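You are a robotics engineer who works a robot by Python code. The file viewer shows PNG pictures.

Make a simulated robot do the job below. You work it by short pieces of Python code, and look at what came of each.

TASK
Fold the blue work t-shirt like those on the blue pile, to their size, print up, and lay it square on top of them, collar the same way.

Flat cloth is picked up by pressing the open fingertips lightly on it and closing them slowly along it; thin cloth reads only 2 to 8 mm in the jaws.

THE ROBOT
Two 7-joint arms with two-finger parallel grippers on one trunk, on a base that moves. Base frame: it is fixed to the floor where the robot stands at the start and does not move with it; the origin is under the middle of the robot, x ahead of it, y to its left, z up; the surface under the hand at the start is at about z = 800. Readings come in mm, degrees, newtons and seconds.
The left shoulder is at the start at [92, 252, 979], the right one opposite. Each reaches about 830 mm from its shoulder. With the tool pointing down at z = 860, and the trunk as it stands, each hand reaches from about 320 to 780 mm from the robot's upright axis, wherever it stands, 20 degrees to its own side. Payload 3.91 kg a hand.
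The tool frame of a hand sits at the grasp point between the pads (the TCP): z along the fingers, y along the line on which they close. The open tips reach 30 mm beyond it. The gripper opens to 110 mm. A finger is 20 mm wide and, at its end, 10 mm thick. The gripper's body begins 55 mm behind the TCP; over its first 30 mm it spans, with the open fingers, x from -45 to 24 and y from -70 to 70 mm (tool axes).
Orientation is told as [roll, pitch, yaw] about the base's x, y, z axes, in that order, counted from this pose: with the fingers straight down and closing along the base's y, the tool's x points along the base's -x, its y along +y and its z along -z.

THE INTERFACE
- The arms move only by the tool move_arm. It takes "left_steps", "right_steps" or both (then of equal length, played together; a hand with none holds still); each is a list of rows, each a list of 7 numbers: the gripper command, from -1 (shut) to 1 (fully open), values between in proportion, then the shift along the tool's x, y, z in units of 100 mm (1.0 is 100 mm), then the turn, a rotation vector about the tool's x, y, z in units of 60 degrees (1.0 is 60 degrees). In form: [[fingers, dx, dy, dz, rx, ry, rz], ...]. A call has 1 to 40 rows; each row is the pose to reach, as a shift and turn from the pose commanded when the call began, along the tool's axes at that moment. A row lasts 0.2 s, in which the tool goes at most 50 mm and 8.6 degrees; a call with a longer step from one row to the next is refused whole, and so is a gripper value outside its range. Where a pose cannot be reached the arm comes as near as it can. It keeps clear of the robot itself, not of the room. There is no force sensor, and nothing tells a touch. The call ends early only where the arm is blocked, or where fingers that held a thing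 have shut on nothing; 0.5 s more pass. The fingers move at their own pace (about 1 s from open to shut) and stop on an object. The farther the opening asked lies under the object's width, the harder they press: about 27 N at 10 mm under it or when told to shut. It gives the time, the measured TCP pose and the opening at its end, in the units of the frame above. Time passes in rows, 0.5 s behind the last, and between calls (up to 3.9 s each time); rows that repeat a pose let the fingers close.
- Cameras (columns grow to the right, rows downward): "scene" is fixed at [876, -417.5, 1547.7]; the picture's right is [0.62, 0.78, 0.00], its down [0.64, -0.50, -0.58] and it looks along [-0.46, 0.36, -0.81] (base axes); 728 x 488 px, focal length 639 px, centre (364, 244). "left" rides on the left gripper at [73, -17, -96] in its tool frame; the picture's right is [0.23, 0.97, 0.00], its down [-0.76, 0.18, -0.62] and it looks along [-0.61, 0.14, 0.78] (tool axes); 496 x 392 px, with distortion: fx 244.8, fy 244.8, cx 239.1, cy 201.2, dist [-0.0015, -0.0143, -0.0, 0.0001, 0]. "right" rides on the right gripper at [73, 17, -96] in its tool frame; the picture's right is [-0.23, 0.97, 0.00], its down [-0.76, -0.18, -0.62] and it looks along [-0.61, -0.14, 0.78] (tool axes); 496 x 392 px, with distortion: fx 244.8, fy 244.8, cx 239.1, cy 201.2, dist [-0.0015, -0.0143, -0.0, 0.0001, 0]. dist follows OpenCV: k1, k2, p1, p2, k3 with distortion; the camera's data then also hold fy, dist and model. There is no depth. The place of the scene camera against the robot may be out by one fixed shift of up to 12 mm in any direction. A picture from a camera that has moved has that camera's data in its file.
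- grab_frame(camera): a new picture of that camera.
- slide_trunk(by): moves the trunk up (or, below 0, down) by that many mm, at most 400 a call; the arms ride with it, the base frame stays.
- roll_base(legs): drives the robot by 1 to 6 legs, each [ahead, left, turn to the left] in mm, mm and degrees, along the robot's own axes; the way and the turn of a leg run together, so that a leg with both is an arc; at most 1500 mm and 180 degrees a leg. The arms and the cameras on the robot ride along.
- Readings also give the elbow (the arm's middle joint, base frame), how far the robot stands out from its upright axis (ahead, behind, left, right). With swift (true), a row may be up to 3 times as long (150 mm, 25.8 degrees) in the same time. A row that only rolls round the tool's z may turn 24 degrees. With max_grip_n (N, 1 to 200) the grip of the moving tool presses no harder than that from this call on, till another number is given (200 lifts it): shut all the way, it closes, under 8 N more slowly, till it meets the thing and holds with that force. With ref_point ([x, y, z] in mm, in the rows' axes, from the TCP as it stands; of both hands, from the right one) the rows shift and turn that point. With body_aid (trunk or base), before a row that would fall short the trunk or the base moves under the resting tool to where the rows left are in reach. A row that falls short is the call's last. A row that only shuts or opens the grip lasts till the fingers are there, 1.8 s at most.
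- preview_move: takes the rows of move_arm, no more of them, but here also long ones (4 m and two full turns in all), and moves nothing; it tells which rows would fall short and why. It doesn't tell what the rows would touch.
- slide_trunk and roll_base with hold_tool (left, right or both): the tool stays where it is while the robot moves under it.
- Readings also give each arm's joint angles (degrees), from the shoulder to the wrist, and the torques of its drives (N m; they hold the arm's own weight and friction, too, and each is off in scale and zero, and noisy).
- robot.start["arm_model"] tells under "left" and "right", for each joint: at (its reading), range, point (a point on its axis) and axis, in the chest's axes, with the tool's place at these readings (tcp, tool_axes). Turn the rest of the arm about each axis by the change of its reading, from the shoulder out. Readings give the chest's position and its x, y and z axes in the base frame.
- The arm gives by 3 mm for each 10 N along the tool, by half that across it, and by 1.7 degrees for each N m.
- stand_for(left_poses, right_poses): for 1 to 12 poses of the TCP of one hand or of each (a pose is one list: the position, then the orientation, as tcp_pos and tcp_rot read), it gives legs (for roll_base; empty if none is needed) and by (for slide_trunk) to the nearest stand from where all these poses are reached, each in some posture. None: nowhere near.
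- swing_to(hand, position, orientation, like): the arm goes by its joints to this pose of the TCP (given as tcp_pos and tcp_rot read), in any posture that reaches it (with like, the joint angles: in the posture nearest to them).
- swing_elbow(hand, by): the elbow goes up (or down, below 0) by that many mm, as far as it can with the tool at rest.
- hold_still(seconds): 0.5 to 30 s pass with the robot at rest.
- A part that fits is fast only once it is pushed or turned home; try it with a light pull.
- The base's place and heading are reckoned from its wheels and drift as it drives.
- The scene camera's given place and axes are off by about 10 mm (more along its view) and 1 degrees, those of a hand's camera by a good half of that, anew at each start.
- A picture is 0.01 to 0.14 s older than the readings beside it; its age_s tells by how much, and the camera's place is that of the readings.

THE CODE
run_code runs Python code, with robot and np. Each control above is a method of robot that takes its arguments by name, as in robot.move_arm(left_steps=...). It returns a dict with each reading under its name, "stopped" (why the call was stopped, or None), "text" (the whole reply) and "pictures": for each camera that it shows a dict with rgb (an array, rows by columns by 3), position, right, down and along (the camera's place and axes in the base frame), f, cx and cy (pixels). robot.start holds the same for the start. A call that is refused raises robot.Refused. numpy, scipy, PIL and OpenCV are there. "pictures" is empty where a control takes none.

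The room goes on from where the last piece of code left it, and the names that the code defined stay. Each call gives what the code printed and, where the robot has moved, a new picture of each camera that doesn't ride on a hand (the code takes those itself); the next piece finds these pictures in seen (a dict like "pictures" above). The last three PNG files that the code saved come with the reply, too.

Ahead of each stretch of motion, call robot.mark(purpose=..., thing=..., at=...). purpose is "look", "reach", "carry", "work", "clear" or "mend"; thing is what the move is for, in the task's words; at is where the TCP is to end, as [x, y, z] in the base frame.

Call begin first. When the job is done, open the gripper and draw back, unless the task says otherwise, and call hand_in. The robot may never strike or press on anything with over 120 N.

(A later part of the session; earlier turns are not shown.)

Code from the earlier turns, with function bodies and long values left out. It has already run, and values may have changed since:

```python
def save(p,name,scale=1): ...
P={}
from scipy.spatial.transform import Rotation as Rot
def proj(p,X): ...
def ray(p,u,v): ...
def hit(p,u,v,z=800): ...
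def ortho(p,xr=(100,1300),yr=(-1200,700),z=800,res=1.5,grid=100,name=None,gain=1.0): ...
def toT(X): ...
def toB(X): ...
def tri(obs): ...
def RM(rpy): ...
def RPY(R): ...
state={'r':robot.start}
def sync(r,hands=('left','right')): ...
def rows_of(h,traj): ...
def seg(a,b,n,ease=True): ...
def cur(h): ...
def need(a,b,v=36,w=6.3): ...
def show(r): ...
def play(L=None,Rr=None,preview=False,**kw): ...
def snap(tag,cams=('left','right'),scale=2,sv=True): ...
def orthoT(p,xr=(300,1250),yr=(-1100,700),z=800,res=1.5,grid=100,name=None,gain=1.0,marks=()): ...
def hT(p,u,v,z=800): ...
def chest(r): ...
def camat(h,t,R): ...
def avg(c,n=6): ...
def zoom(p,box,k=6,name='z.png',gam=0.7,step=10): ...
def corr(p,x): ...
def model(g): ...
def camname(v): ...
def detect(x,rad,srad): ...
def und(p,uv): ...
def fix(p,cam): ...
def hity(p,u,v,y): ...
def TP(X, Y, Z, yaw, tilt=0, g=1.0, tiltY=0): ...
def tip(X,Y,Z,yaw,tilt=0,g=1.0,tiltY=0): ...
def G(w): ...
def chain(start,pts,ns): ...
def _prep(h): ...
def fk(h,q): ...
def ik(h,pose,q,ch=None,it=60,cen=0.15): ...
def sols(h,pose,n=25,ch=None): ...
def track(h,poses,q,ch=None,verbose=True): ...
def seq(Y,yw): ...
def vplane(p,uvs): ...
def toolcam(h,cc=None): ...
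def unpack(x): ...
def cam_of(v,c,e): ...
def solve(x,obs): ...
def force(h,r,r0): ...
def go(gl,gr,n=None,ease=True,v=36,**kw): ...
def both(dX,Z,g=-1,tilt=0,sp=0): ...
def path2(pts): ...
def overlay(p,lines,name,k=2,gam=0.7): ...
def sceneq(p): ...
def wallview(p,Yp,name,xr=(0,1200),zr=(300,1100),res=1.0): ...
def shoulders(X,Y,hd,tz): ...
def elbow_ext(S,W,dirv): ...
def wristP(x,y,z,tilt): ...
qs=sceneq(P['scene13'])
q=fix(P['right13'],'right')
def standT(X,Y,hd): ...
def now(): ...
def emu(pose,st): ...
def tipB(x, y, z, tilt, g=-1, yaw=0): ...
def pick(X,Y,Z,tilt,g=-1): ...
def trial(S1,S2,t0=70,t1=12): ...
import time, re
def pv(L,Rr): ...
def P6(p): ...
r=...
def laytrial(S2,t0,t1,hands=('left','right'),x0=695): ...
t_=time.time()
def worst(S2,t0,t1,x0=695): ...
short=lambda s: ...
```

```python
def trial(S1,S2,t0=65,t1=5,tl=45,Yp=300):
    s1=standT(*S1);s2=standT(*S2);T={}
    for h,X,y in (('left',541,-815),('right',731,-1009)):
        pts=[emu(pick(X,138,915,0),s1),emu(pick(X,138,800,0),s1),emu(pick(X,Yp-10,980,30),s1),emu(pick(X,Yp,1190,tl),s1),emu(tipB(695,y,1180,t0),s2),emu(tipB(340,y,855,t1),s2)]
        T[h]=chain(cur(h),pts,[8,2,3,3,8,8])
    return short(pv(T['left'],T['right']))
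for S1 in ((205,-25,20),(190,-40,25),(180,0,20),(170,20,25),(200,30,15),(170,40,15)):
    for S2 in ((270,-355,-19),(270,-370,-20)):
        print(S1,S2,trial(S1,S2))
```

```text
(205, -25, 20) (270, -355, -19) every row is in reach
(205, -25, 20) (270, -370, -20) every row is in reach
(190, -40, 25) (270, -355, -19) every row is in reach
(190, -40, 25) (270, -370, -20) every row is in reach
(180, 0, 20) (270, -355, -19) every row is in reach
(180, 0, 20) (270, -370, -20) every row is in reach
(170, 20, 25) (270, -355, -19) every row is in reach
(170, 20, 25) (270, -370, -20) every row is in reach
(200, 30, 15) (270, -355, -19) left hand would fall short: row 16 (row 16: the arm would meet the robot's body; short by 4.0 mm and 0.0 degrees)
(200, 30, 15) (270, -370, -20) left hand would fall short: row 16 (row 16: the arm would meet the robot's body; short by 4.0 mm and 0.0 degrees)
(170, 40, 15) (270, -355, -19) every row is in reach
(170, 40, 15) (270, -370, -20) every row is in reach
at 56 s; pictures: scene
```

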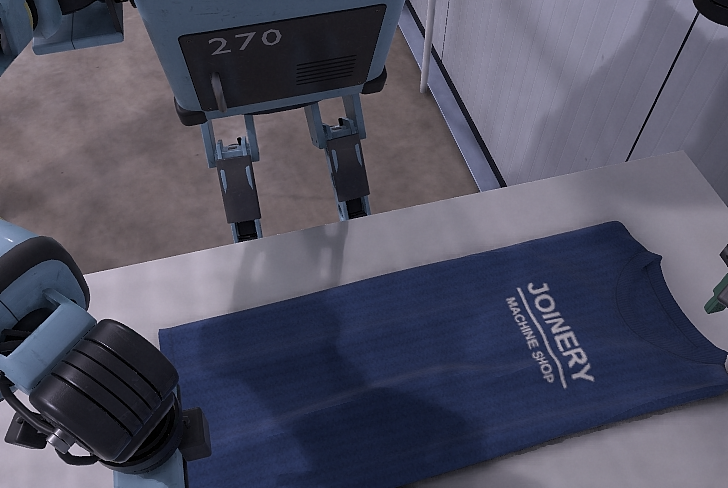

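```python
S1=(180,0,20);s1=standT(*S1)
gl=emu(pick(541,138,905,0,G(56)),s1);gr=emu(pick(731,138,905,0,G(56)),s1)
print(toT(gl[0]),toT(gr[0]))
n=max(need(cur('left'),gl),need(cur('right'),gr))
L=seg(cur('left'),gl,n);Rr=seg(cur('right'),gr,n)
tx=pv(L,Rr);print(n,tx)
def leg_to(S):
    o,R=standT(*S);o0,Rn=now();d=(Rn.T@(o-o0))[:2];th=np.radians(S[2]-22.3-state['r']['robot x, y, heading'][2])
    k=np.sinc(th/2/np.pi);c_,s_=np.cos(-th/2),np.sin(-th/2)
    return [float((c_*d[0]-s_*d[1])/k),float((s_*d[0]+c_*d[1])/k),float(np.degrees(th))]
if 'every row' in tx:
    robot.mark(purpose="reach",thing="blue work t-shirt, middle fold line",at=list(pick(541,138,803,0)[0]))
    r=play(L,Rr)
    lg=leg_to(S1);print(lg)
    r=robot.roll_base(legs=[lg]);sync(r);show(r)
    P['left16']=avg('left');P['right16']=avg('right');P['scene16']=avg('scene')
    save(P['left16'],'a.png',2);save(P['right16'],'b.png',2)
```

```text
[527.44721382  42.46944816 935.        ] [706.87872417 -20.01521472 935.        ]
13 every row is in reach
t 58.8 stopped None
left T [527.4  42.1 935.4] B [503.9, -161.2, 935.4] [0.0, 0.1, 139.4] w 56.0 elbT [ 524.  344. 1186.] q [123.9, 14.7, -101.6, 111.6, -86.3, 78.3, 76.7]
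right T [706.1 -19.6 935.1] B [645.8, -286.1, 935.1] [0.0, 0.2, 139.6] w 56.0 elbT [ 534. -274. 1156.] q [118.4, 15.3, -97.5, 76.4, 93.8, -83.8, -100.4]
base [142.2, -24.9, -21.5] out [660.0, 290.0, 370.0, 380.0] chest [181.3, -39.1, 1154.3] trunk [-408.0, 106.0]
[32.91820857810023, -37.626612669162775, 19.2]
t 60.4 stopped None
left T [542.1 132.2 935.4] B [551.7, -83.4, 935.4] [0.1, 0.1, 157.4] w 56.0 elbT [ 444.  419. 1186.] q [123.9, 14.9, -101.6, 111.7, -86.3, 78.2, 76.6]
right T [731.6 128.2 935.5] B [725.5, -159.0, 935.5] [0.0, 0.2, 157.7] w 56.0 elbT [ 647. -167. 1156.] q [118.4, 15.3, -97.6, 76.4, 93.8, -83.8, -100.3]
base [165.4, -67.5, -3.4] out [660.0, 290.0, 370.0, 380.0] chest [207.3, -68.6, 1154.6] trunk [-409.0, 106.0]
at 60 s; pictures: scene, a.png, b.png
```

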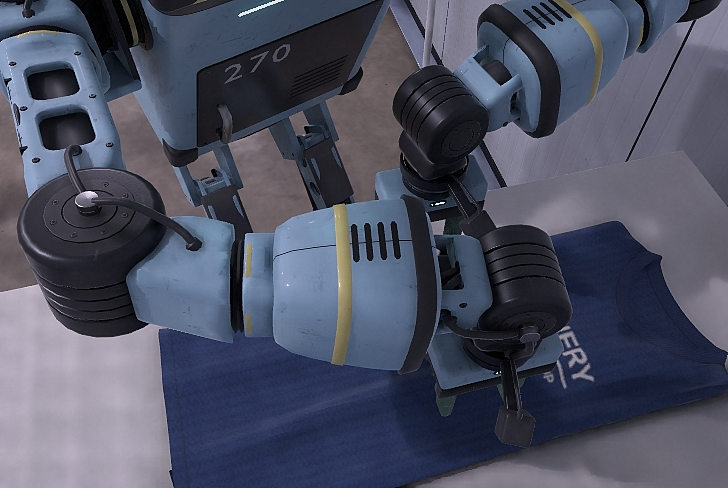

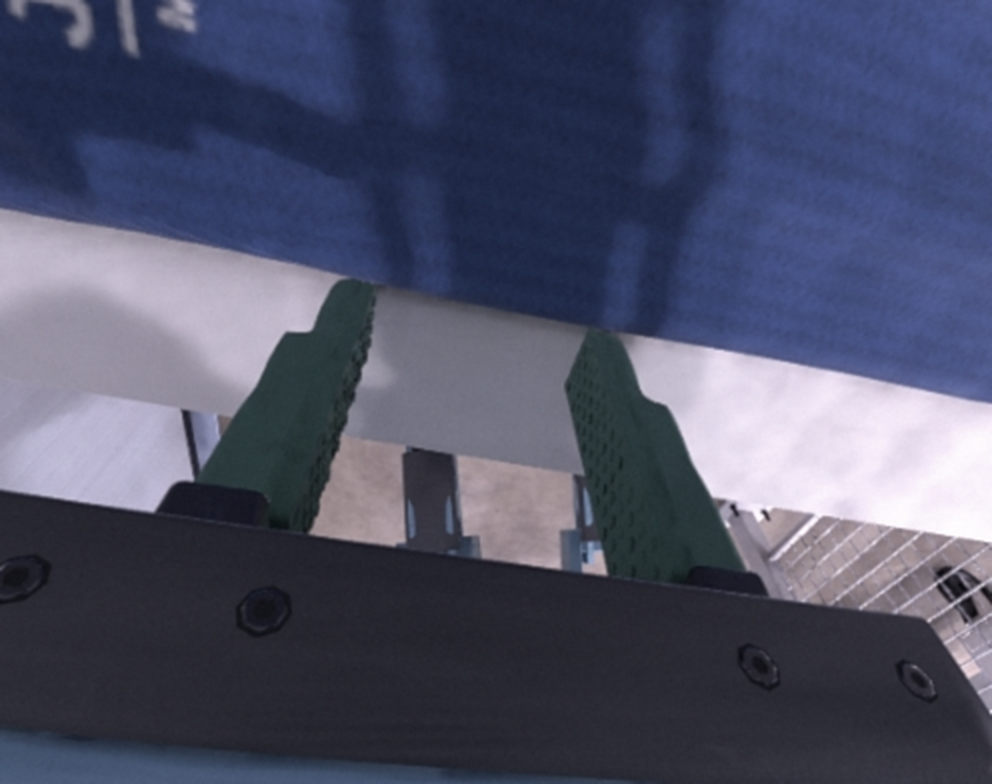

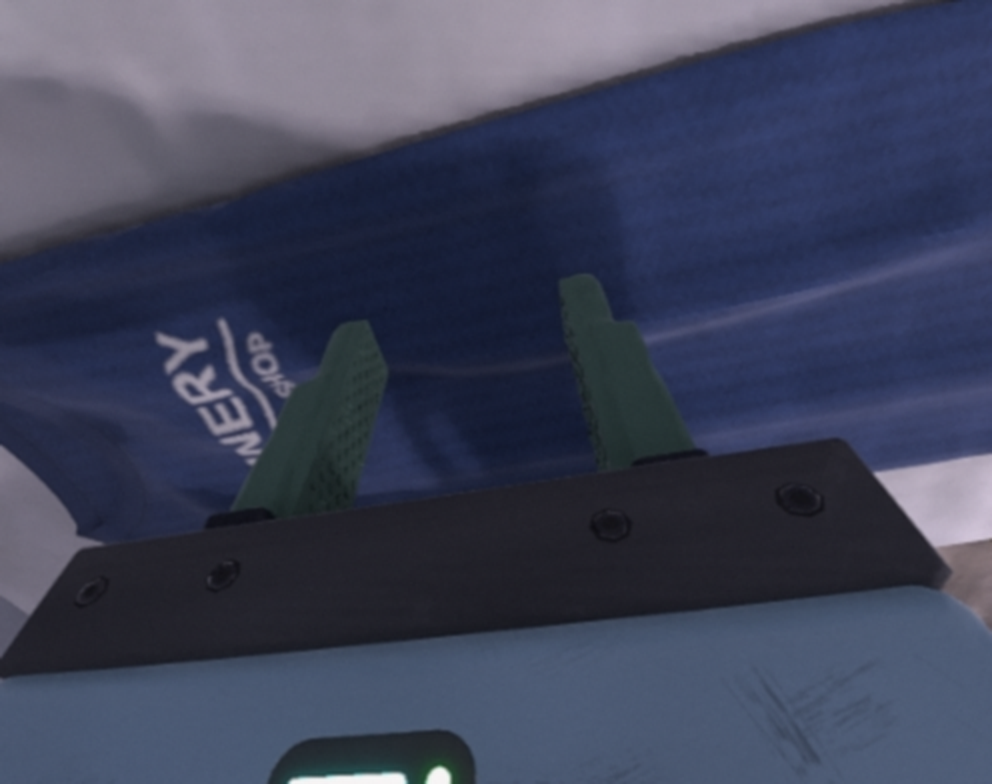

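```python
ql=fix(P['left16'],'left');qr=fix(P['right16'],'right')
orthoT(ql,xr=(350,850),yr=(-300,600),z=806,res=0.8,grid=50,name='a.png',gain=1.7)
orthoT(qr,xr=(400,900),yr=(-300,600),z=806,res=0.8,grid=50,name='b.png',gain=2.0)
print('line end L',hT(ql,66,27,808),'R',hT(qr,110.5,159.5,808),'neck',hT(qr,38,267,808))
qs=sceneq(P['scene15']);print('scene line ends',hT(qs,518.5,289,808),hT(qs,565.5,387,808),'neck',hT(qs,661,256,808),'hem',hT(qs,159,329,804))
print('near edge',[hT(ql,*uv,804) for uv in ((5,105),(240,153.5),(490,200))],'far edge',[hT(qr,*uv,804) for uv in ((5,131),(240,60),(470,3))])
print('table edge',[hT(ql,*uv,798) for uv in ((60,199),(250,231),(480,269))])
```

```text
line end L [570.1 264.5 808. ] R [712.2 267.2 808. ] neck [572.7 475.5 808. ]
scene line ends [569.3 274.1 808. ] [713.7 275.3 808. ] neck [567.7 486.  808. ] hem [ 509.5 -196.2  804. ]
near edge [array([498.6, 329.8, 804. ]), array([498. , 120.2, 804. ]), array([ 505.8, -175.7,  804. ])] far edge [array([763.7, 356.6, 804. ]), array([769.6, 116.1, 804. ]), array([770.9, -60.2, 804. ])]
table edge [array([392. , 308.5, 798. ]), array([389.8,  81.4, 798. ]), array([ 386.3, -288.6,  798. ])]
at 60 s; pictures: a.png, b.png
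```

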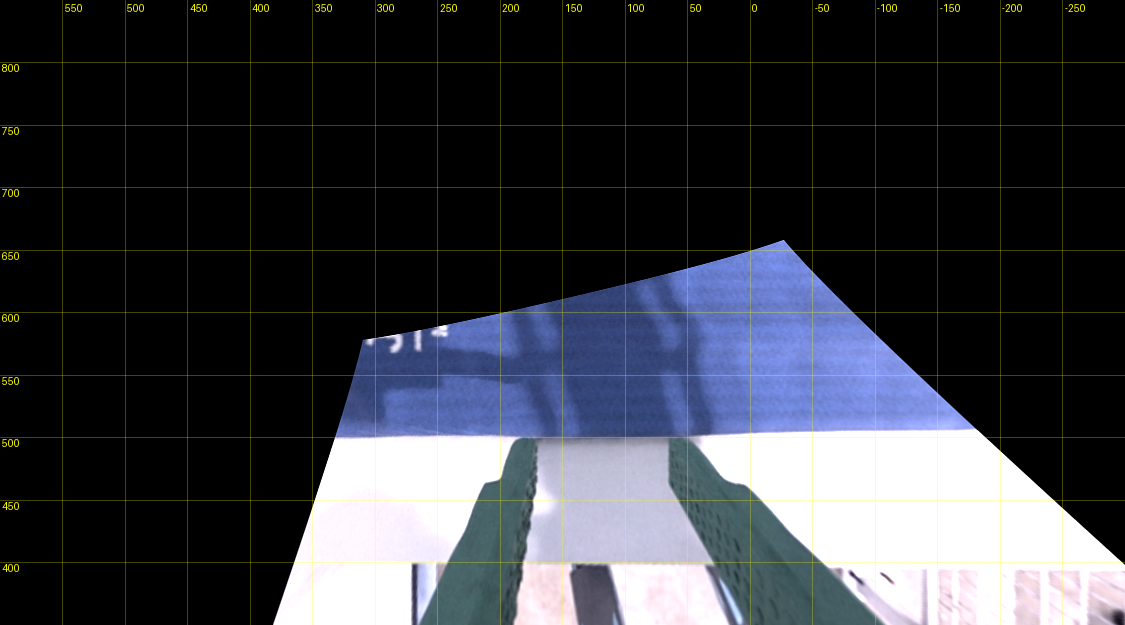

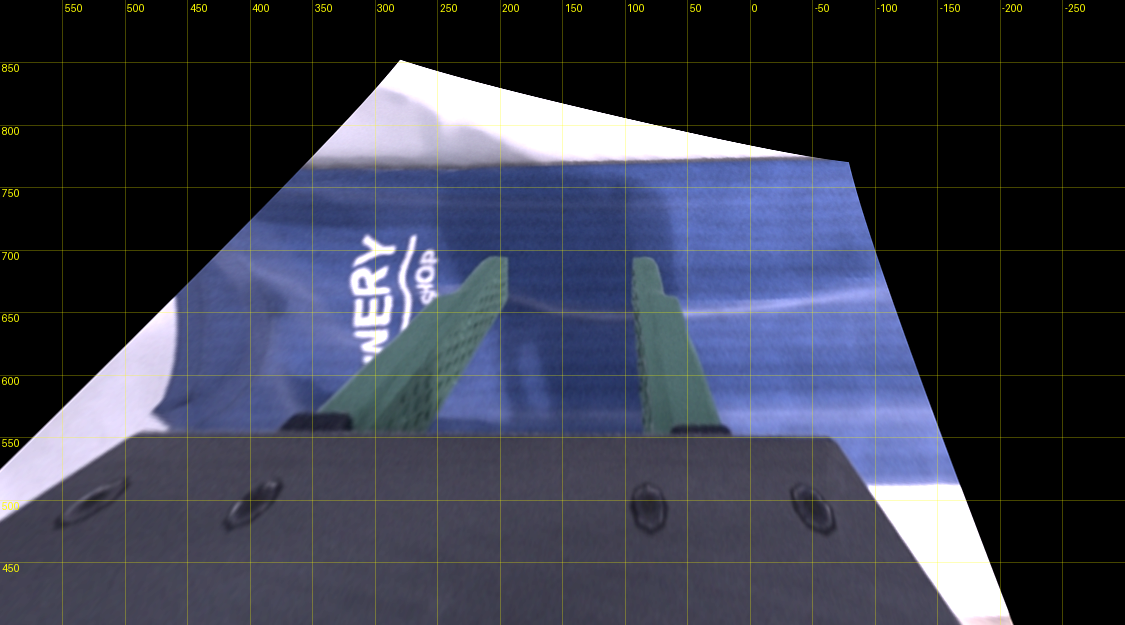

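```python
QL=(541,121);QR=(728,124)
def both3(dY,Z,g=-1,tilt=0,sp=0): return pick(QL[0]-sp,QL[1]+dY,Z,tilt,g),pick(QR[0]+sp,QR[1]+dY,Z,tilt,g)
r0=go(*both3(0,818,G(56)),3)
r=go(*both3(0,798.5,G(56)),3)
for h in ('left','right'): print(h,force(h,r,r0))
snap(17)
```

```text
t 61.4 stopped None
left T [541.7 121.1 847.3] B [547.1, -93.5, 847.3] [-0.1, -0.1, 158.7] w 56.0 elbT [ 456.  401. 1132.] q [115.1, 11.2, -108.4, 107.8, -96.4, 72.7, 79.7]
right T [728.9 123.9 847.3] B [721.4, -162.0, 847.3] [0.0, 0.0, 158.5] w 56.0 elbT [ 645. -165. 1110.] q [110.6, 14.6, -101.3, 74.5, 88.4, -76.4, -101.3]
base [165.6, -67.7, -3.4] out [660.0, 290.0, 360.0, 380.0] chest [207.8, -69.1, 1155.1] trunk [-409.0, 106.0]
t 62.5 stopped None
left T [541.3 121.1 832.6] B [546.8, -93.4, 832.6] [-0.1, 0.1, 158.7] w 56.0 elbT [ 455.  400. 1123.] q [113.5, 10.9, -109.5, 106.8, -98.3, 71.7, 79.7]
right T [728.5 124.1 832. ] B [721.1, -161.6, 832.0] [-0.2, 0.2, 158.4] w 56.0 elbT [ 643. -162. 1101.] q [108.9, 14.2, -101.6, 73.3, 87.1, -75.1, -101.6]
base [165.6, -67.7, -3.4] out [660.0, 290.0, 350.0, 380.0] chest [206.7, -68.9, 1155.4] trunk [-409.0, 106.0]
left (array([ 0.1,  3.1, 11.6]), array([-4.06, -1.44, -2.82,  0.1 , -0.05, -0.28,  0.04]))
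right (array([-0.1, -1.5,  9.5]), array([-4.55, -0.51, -2.46, -0.11,  0.19,  0.22, -0.01]))
at 62 s; pictures: scene, left17.png, right17.png
```

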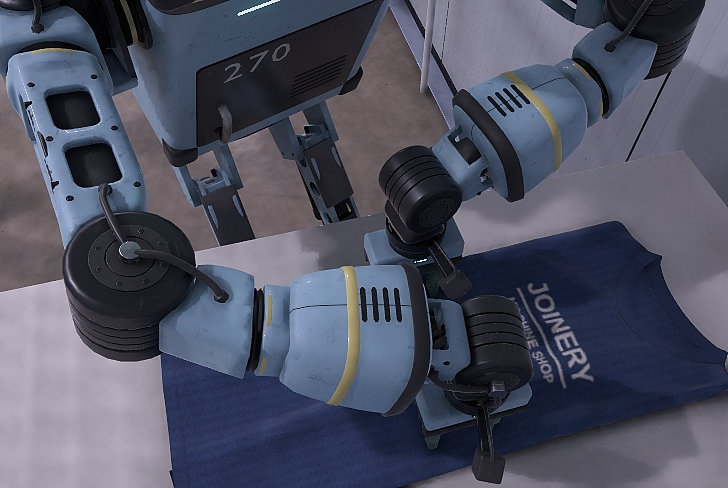

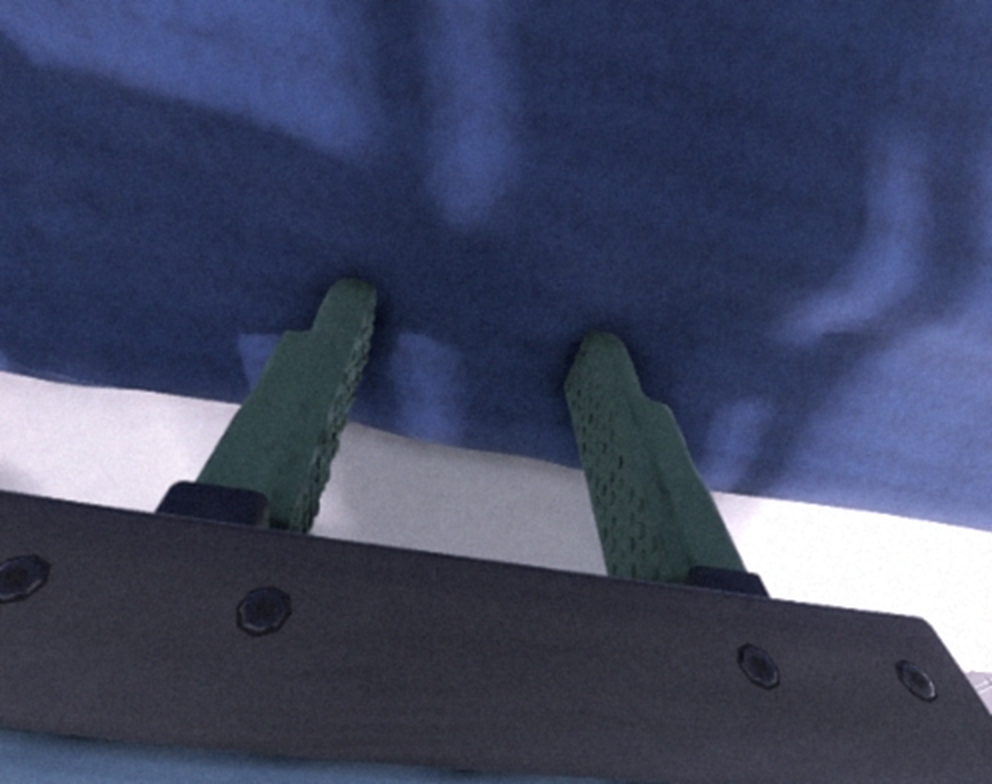

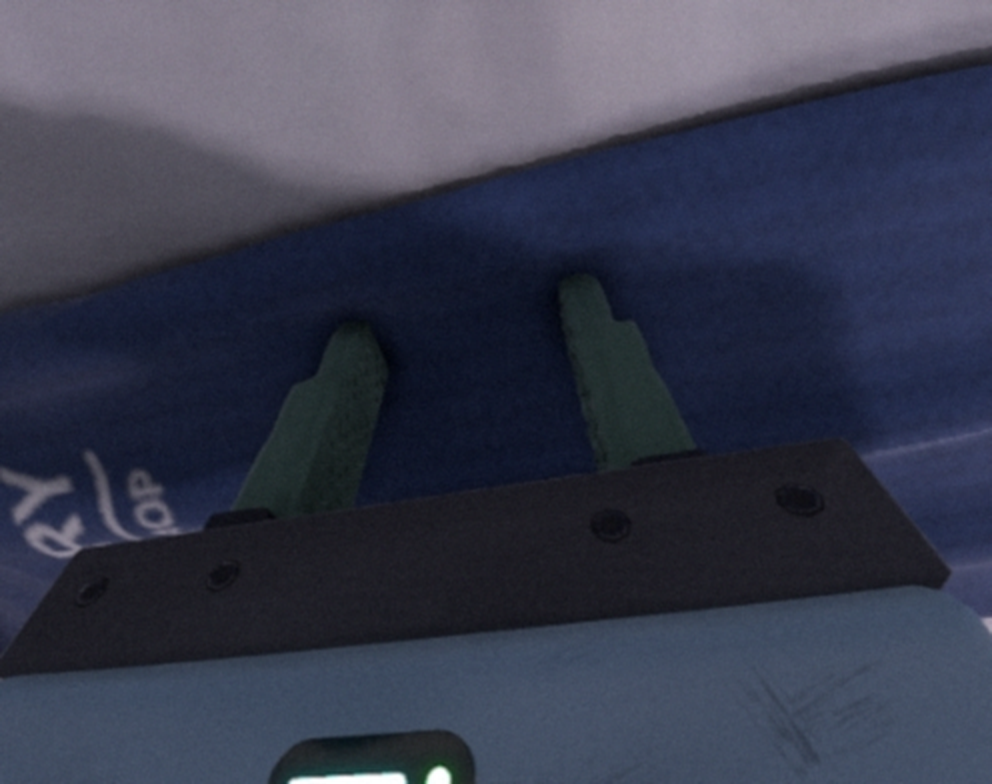

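```python
def path3(pts):
    B=[both3(*p) for p in pts]; return [b[0] for b in B],[b[1] for b in B]
robot.mark(purpose="work",thing="blue work t-shirt, pinch the middle fold line",at=list(both3(22,803)[0][0]))
ws=[51,46,41,36,31,26,21,16,0,0,0]
dys=[2,4.5,7,9.5,12,14.5,17,19.5,21.5,22,22]
L,Rr=path3([(d,798.5,G(w)) for w,d in zip(ws,dys)])
r=play(L,Rr)
for h in ('left','right'): print(h,force(h,r,r0))
P['left18']=avg('left');P['right18']=avg('right');P['scene18']=avg('scene')
zoom(P['left18'],(100,60,400,290),4,'a.png',gam=0.55,step=20);zoom(P['right18'],(90,30,390,260),4,'b.png',gam=0.45,step=20);zoom(P['scene18'],(300,200,728,488),3,'c.png',gam=0.55,step=20)
```

```text
t 64.8 stopped None
left T [541.6 140.7 832.9] B [554.5, -75.3, 832.9] [0.3, 0.2, 158.6] w 8.4 elbT [ 448.  417. 1127.] q [114.5, 14.2, -110.4, 108.4, -98.3, 70.5, 77.9]
right T [728.7 145.6 831.9] B [729.4, -141.8, 831.9] [-0.2, 0.0, 158.8] w 8.0 elbT [ 638. -139. 1096.] q [108.3, 10.2, -100.7, 68.3, 87.5, -76.0, -103.2]
base [165.6, -67.7, -3.4] out [660.0, 290.0, 370.0, 360.0] chest [206.7, -69.4, 1154.7] trunk [-409.0, 106.0]
left (array([-0.5, -2. , 10.3]), array([-3.41,  1.18, -3.25, -0.94, -0.07,  0.61, -0.07]))
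right (array([-0.1, -2.6,  6.3]), array([-2.36, -1.39, -2.03,  0.29, -0.04,  0.53,  0.  ]))
at 65 s; pictures: scene, a.png, b.png, c.png
```

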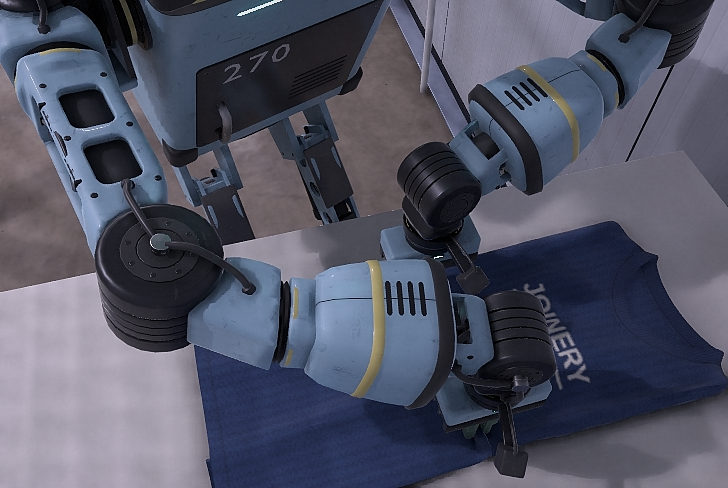

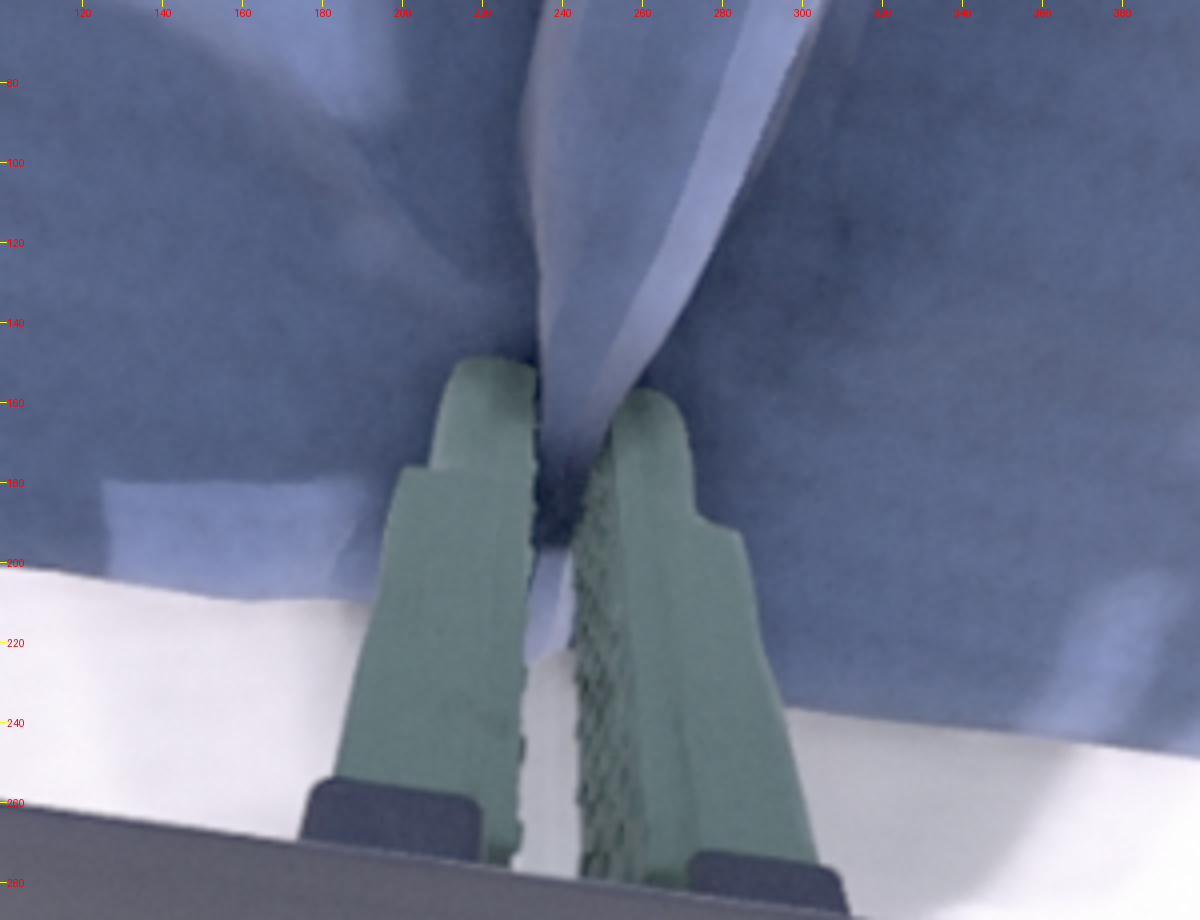

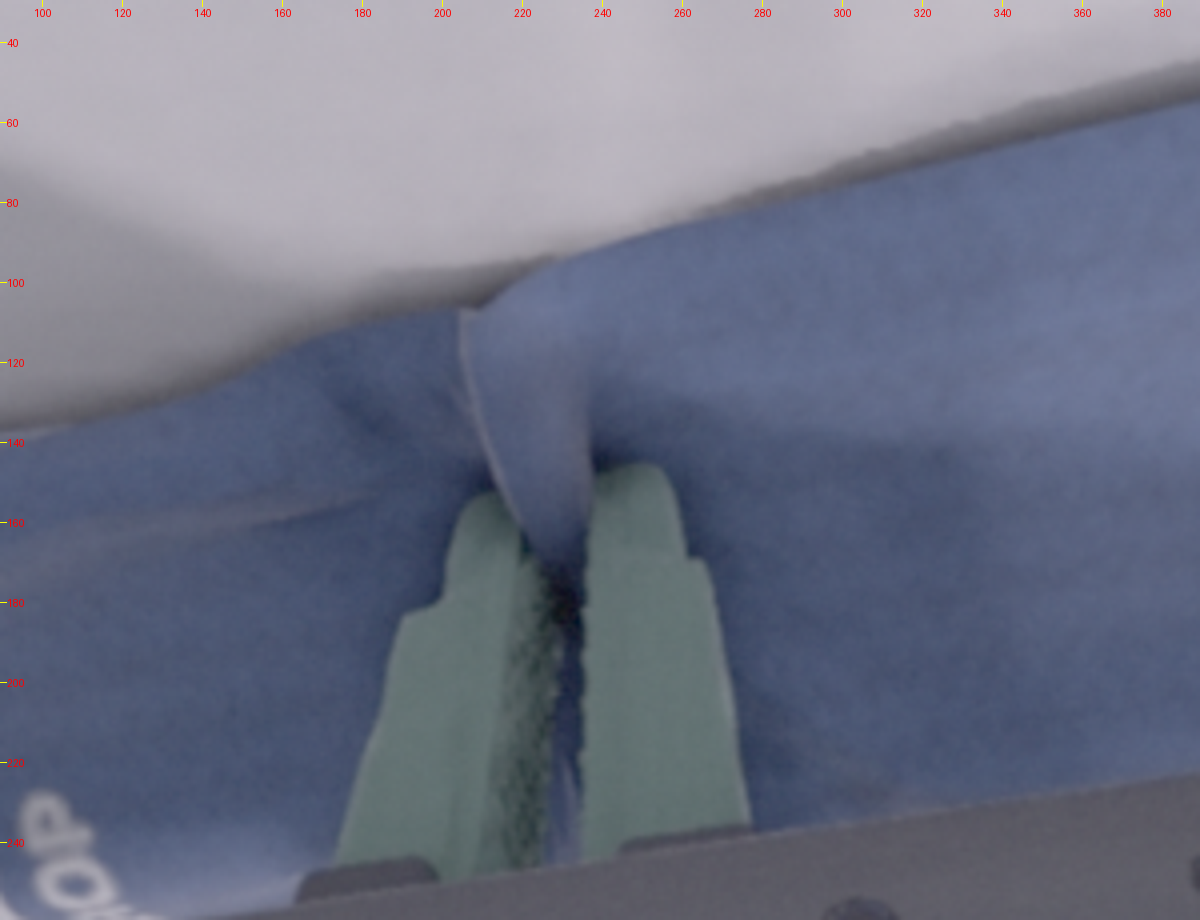

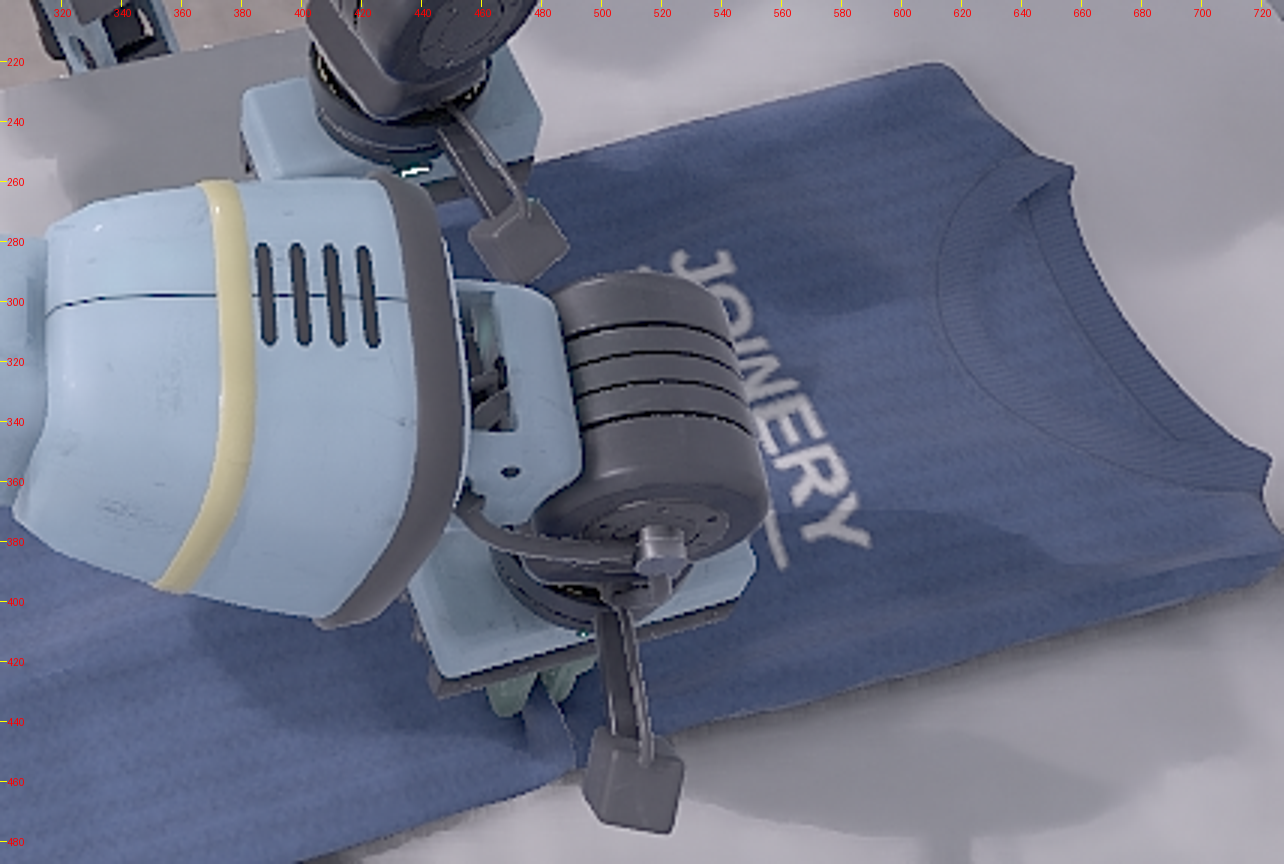

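```python
robot.mark(purpose="carry",thing="blue work t-shirt, fold in half and lift",at=list(both3(175,1185,-1,45)[0][0]))
ts=np.linspace(0,1,9)[1:];ts=0.5*ts+0.5*(3*ts**2-2*ts**3)
L,Rr=path3([(22+120*t**1.25,801+150*t,-1,26*t,1*t) for t in ts])
tx=pv(L,Rr);print(tx)
if 'every row' in tx:
    r=play(L,Rr)
    P['left19']=avg('left',3);P['right19']=avg('right',3);P['scene19']=avg('scene',3)
    zoom(P['left19'],(0,0,496,300),2,'a.png',gam=0.55,step=50);zoom(P['right19'],(0,0,496,300),2,'b.png',gam=0.45,step=50);zoom(P['scene19'],(200,100,728,488),2,'c.png',gam=0.55,step=50)
```

```text
every row is in reach
t 67.0 stopped None
left T [540.3 249.7 978. ] B [594.6, 26.0, 978.0] [-26.0, 0.5, 158.4] w 7.2 elbT [ 421.  434. 1244.] q [135.2, 18.6, -109.7, 114.6, -86.2, 95.6, 73.7]
right T [729.3 252.9 978.4] B [770.7, -42.7, 978.4] [-26.1, 0.6, 158.7] w 7.6 elbT [ 639. -126. 1141.] q [114.7, 8.1, -87.5, 67.7, 93.3, -66.1, -103.6]
base [165.6, -67.7, -3.4] out [680.0, 290.0, 400.0, 340.0] chest [207.8, -69.3, 1155.0] trunk [-409.0, 106.0]
at 67 s; pictures: scene, a.png, b.png, c.png
```

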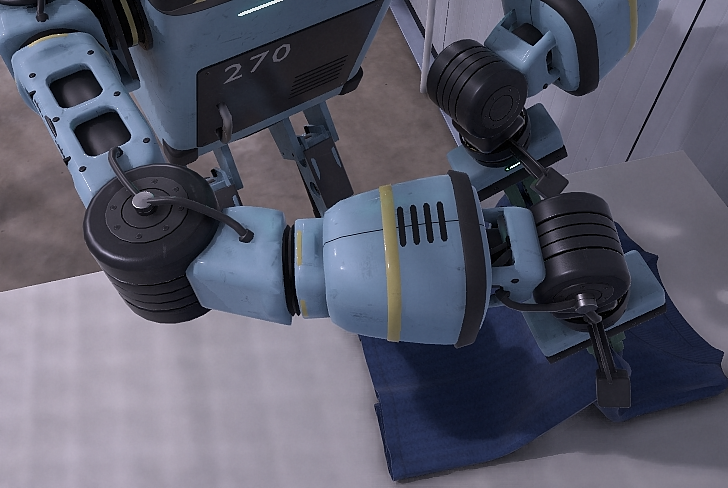

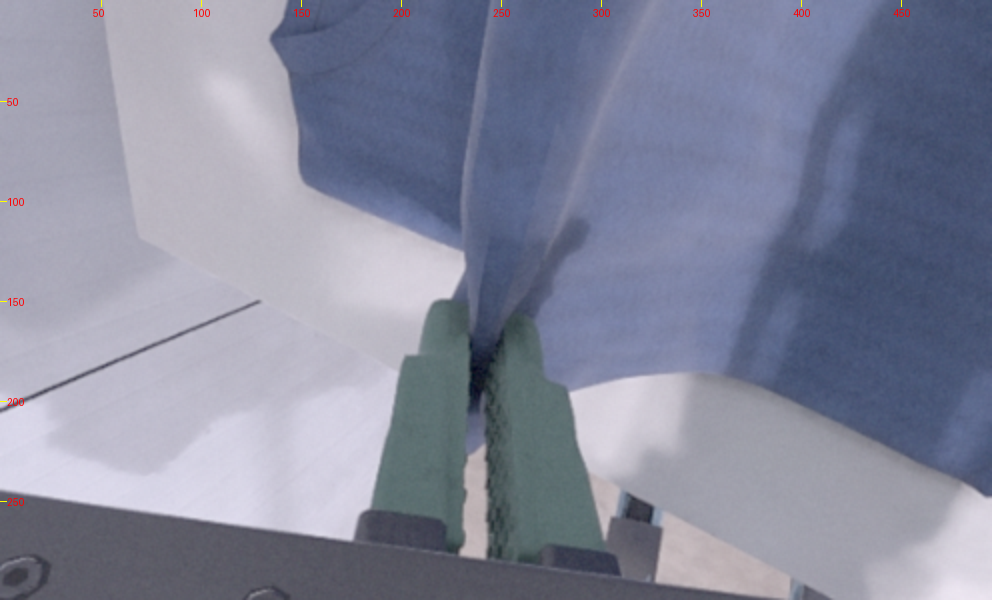

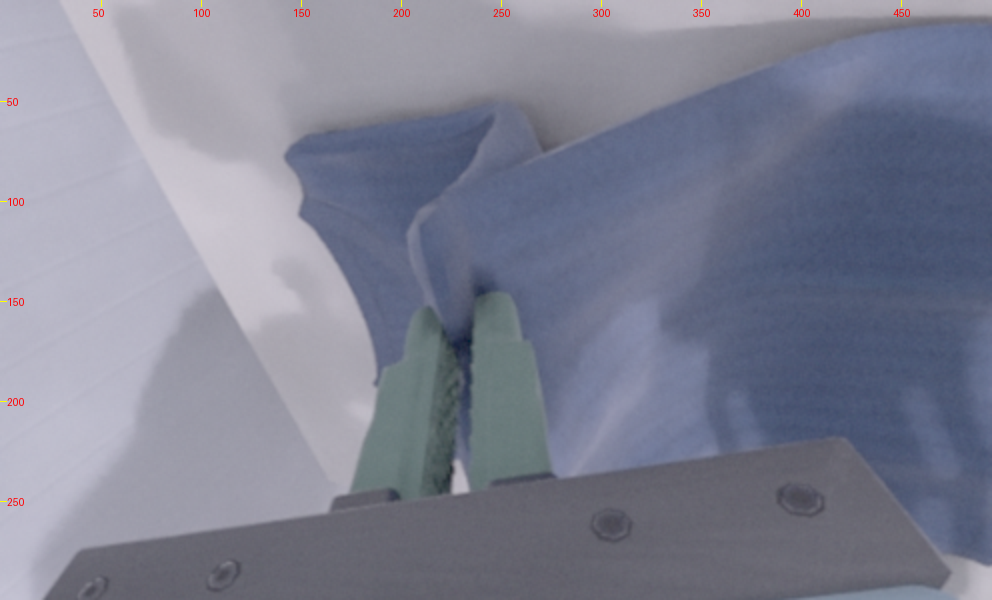

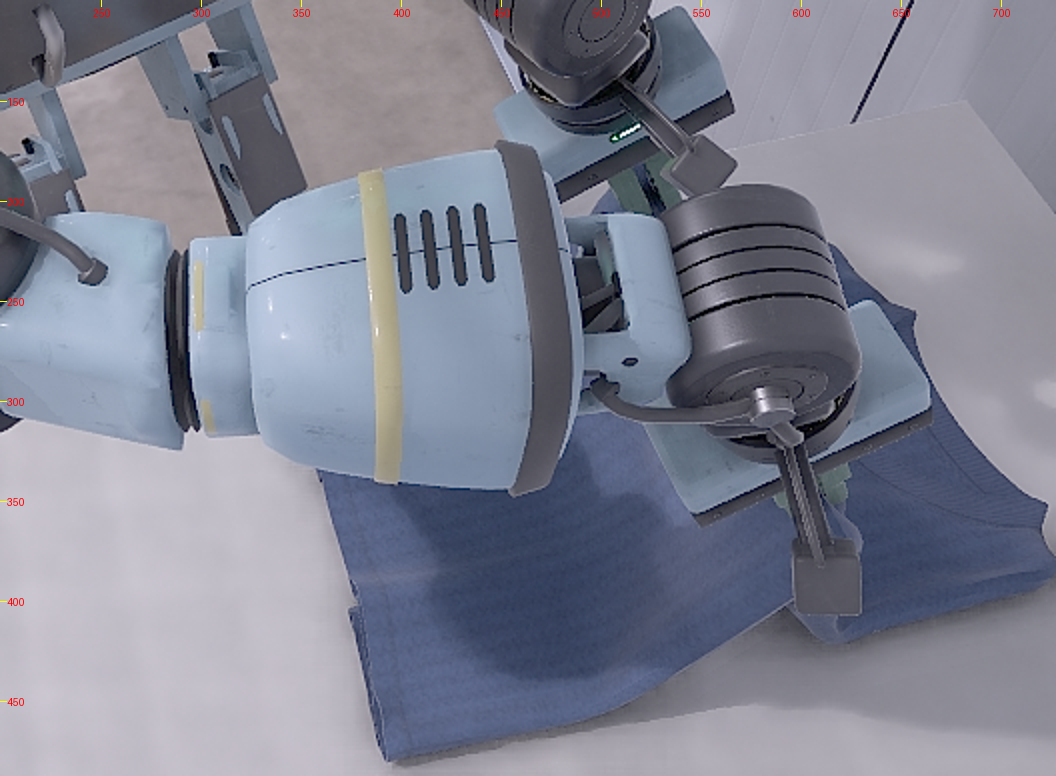

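```python
ts=np.linspace(0,1,12)[1:];ts=0.4*ts+0.6*(3*ts**2-2*ts**3)
L,Rr=path3([(142+40*np.sin(t*np.pi/2),951+241*t,-1,26+19*t,1) for t in ts])
tx=pv(L,Rr);print(tx)
if 'every row' in tx:
    r=play(L,Rr)
    P['left20']=avg('left',3);P['right20']=avg('right',3);P['scene20']=avg('scene',3)
    zoom(P['left20'],(0,0,496,300),2,'a.png',gam=0.55,step=50);zoom(P['right20'],(0,0,496,300),2,'b.png',gam=0.45,step=50);zoom(P['scene20'],(300,0,728,488),2,'c.png',gam=0.55,step=50)
```

```text
every row is in reach
t 70.0 stopped None
left T [ 540.5  281.5 1213.6] B [606.9, 55.4, 1213.6] [-45.1, 0.7, 158.6] w 7.2 elbT [ 347.  383. 1388.] q [164.9, 14.4, -110.4, 101.8, -70.8, 115.2, 52.5]
right T [ 729.7  284.8 1213.1] B [783.2, -13.4, 1213.1] [-44.9, 0.5, 158.5] w 7.2 elbT [ 624. -113. 1227.] q [128.2, 4.9, -71.4, 57.8, 102.6, -69.7, -106.8]
base [165.6, -67.7, -3.4] out [680.0, 290.0, 370.0, 330.0] chest [207.6, -69.2, 1155.0] trunk [-409.0, 106.0]
at 71 s; pictures: scene, a.png, b.png, c.png
```

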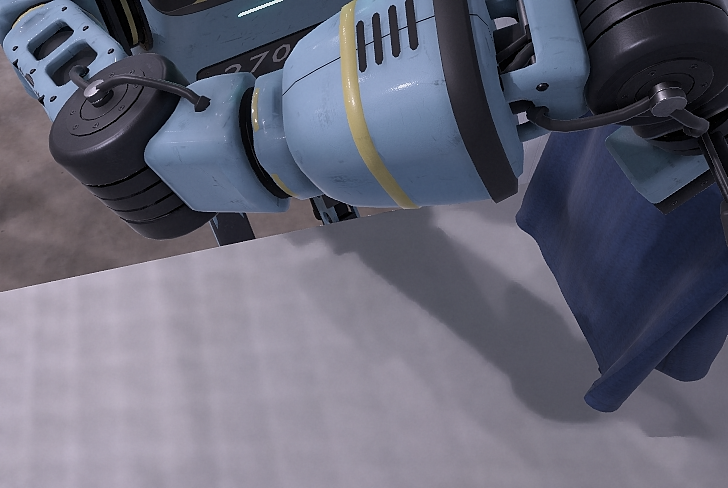

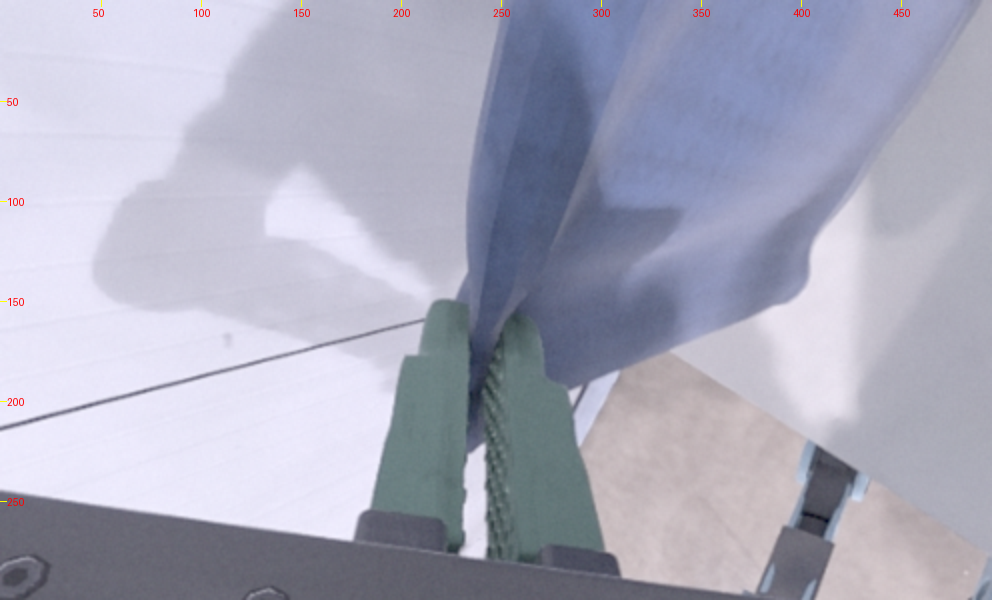

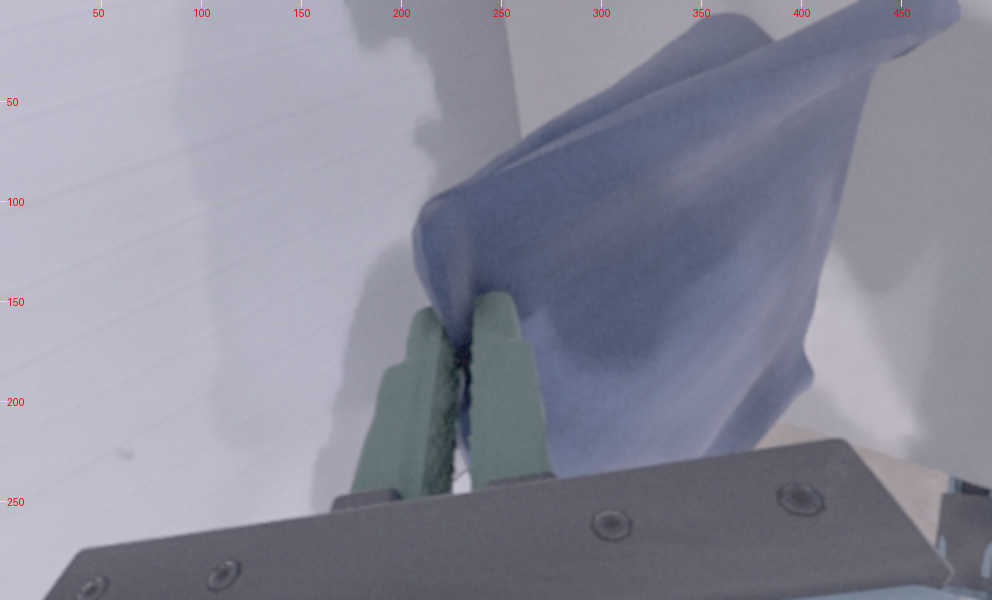

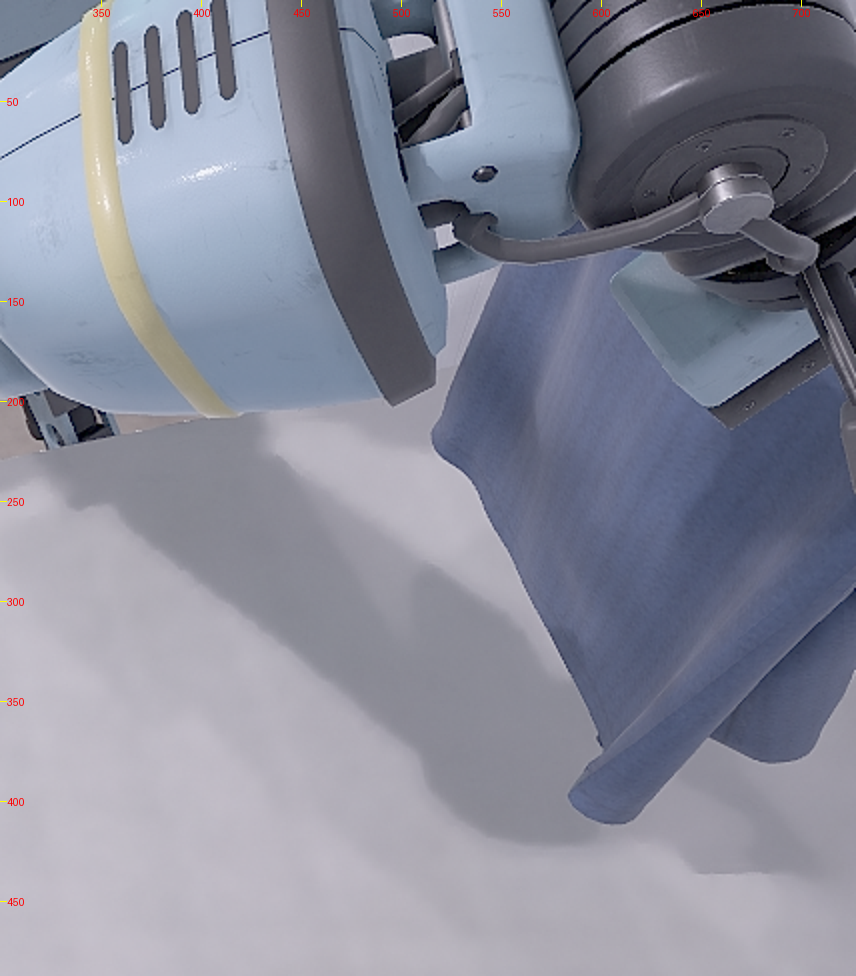

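```python
qs=sceneq(P['scene20']);qr=fix(P['right20'],'right');ql=fix(P['left20'],'left')
for z in (880,895):
    print(z,[hT(qs,*uv,z) for uv in ((516,221),(535,240),(600,370),(584,398),(600,410),(613,410))],'upper',[hT(qs,*uv,z-20) for uv in ((655,369),(685,380),(705,374))])
print(tri([(qs,(584,398)),(qr,(479,7))]),tri([(qs,(516,221)),(qr,(406,189))]))
print(toT(tri([(qs,(584,398)),(qr,(479,7))])[0]),toT(tri([(qs,(516,221)),(qr,(406,189))])[0]),toT(tri([(qs,(685,380)),(qr,(365,6))])[0]))
```

```text
880 [array([510.2, 280.2, 880. ]), array([545. , 291.8, 880. ]), array([729.4, 289.7, 880. ]), array([755.1, 258.1, 880. ]), array([771.6, 268.6, 880. ]), array([775. , 281.9, 880. ])] upper [array([736.6, 360.9, 860. ]), array([757.1, 386.8, 860. ]), array([756.1, 412.7, 860. ])]
895 [array([520.6, 272.9, 895. ]), array([554.6, 284.2, 895. ]), array([734.8, 282.2, 895. ]), array([759.9, 251.3, 895. ]), array([776. , 261.5, 895. ]), array([779.3, 274.6, 895. ])] upper [array([741.7, 352.1, 875. ]), array([761.7, 377.4, 875. ]), array([760.8, 402.6, 875. ])]
(array([797.23226624, -55.65035018, 894.37257201]), [1.0816501051367966, 1.0816501051368645]) (array([579.41635131,  64.47260906, 880.6317463 ]), [0.7951476850562457, 0.7951476850560969])
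[758.72390869 251.02644918 894.37257201] [511.6171106 279.5137879 880.6317463] [771.58258499 359.07678829 905.43769471]
at 71 s; pictures: none, as the robot has not moved
```

```python
S2=(270,-362,-19.5);s2=standT(*S2)
HW=94.5
def lay(x,z,tilt,g=-1,yc=-912,yaw=0):
    a=np.radians(yaw);o=np.array([490,yc]);f=np.array([np.cos(a),np.sin(a)]);l=np.array([-np.sin(a),np.cos(a)])
    return tuple(tipB(*(o+(x-490)*f+s_*HW*l),z,tilt,g,yaw) for s_ in (1,-1))
for xm,tm in ((400,30),(400,40),(430,30),(450,25),(450,35),(480,25)):
    A=lay(xm,1212,tm);B=lay(695,1185,65);C_=lay(340,855,5)
    T=[chain(cur(h),[emu(A[i],s2),emu(B[i],s2),emu(C_[i],s2)],[8,8,8]) for i,h in enumerate(('left','right'))]
    cl=camat('left',A[0][0],A[0][1]);cr=camat('right',A[1][0],A[1][1]);pc=np.array([[314,-773,842],[314,-1051,842],[640,-1051,842]])
    print(xm,tm,short(pv(*T)),proj(cl,pc[:1])[0].round().tolist(),proj(cr,pc)[0].round().tolist())
```

```text
400 30 left hand would fall short: row 7, 8, 9, 10 (row 7: the arm would meet the robot's body; short by 11.0 mm and 1.0 degrees) [[377.0, 137.0]] [[399.0, 169.0], [432.0, -15.0], [222.0, 31.0]]
400 40 left hand would fall short: row 6, 7, 8, 9, 10, 11 (row 6: the arm would meet the robot's body; short by 9.0 mm and 1.0 degrees) [[415.0, 156.0]] [[440.0, 179.0], [495.0, -22.0], [262.0, 20.0]]
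430 30 left hand would fall short: row 8, 9 (row 8: the arm would meet the robot's body; short by 23.0 mm and 3.0 degrees) [[395.0, 144.0]] [[418.0, 171.0], [460.0, -20.0], [235.0, 28.0]]
450 25 left hand would fall short: row 8 (row 8: the arm would meet the robot's body; short by 8.0 mm and 1.0 degrees) [[387.0, 139.0]] [[410.0, 167.0], [447.0, -18.0], [225.0, 31.0]]
450 35 left hand would fall short: row 8, 9 (row 8: the arm would meet the robot's body; short by 19.0 mm and 3.0 degrees) [[426.0, 159.0]] [[453.0, 178.0], [511.0, -23.0], [265.0, 20.0]]
480 25 every row is in reach [[405.0, 146.0]] [[429.0, 168.0], [475.0, -22.0], [240.0, 28.0]]
at 71 s; pictures: scene
```

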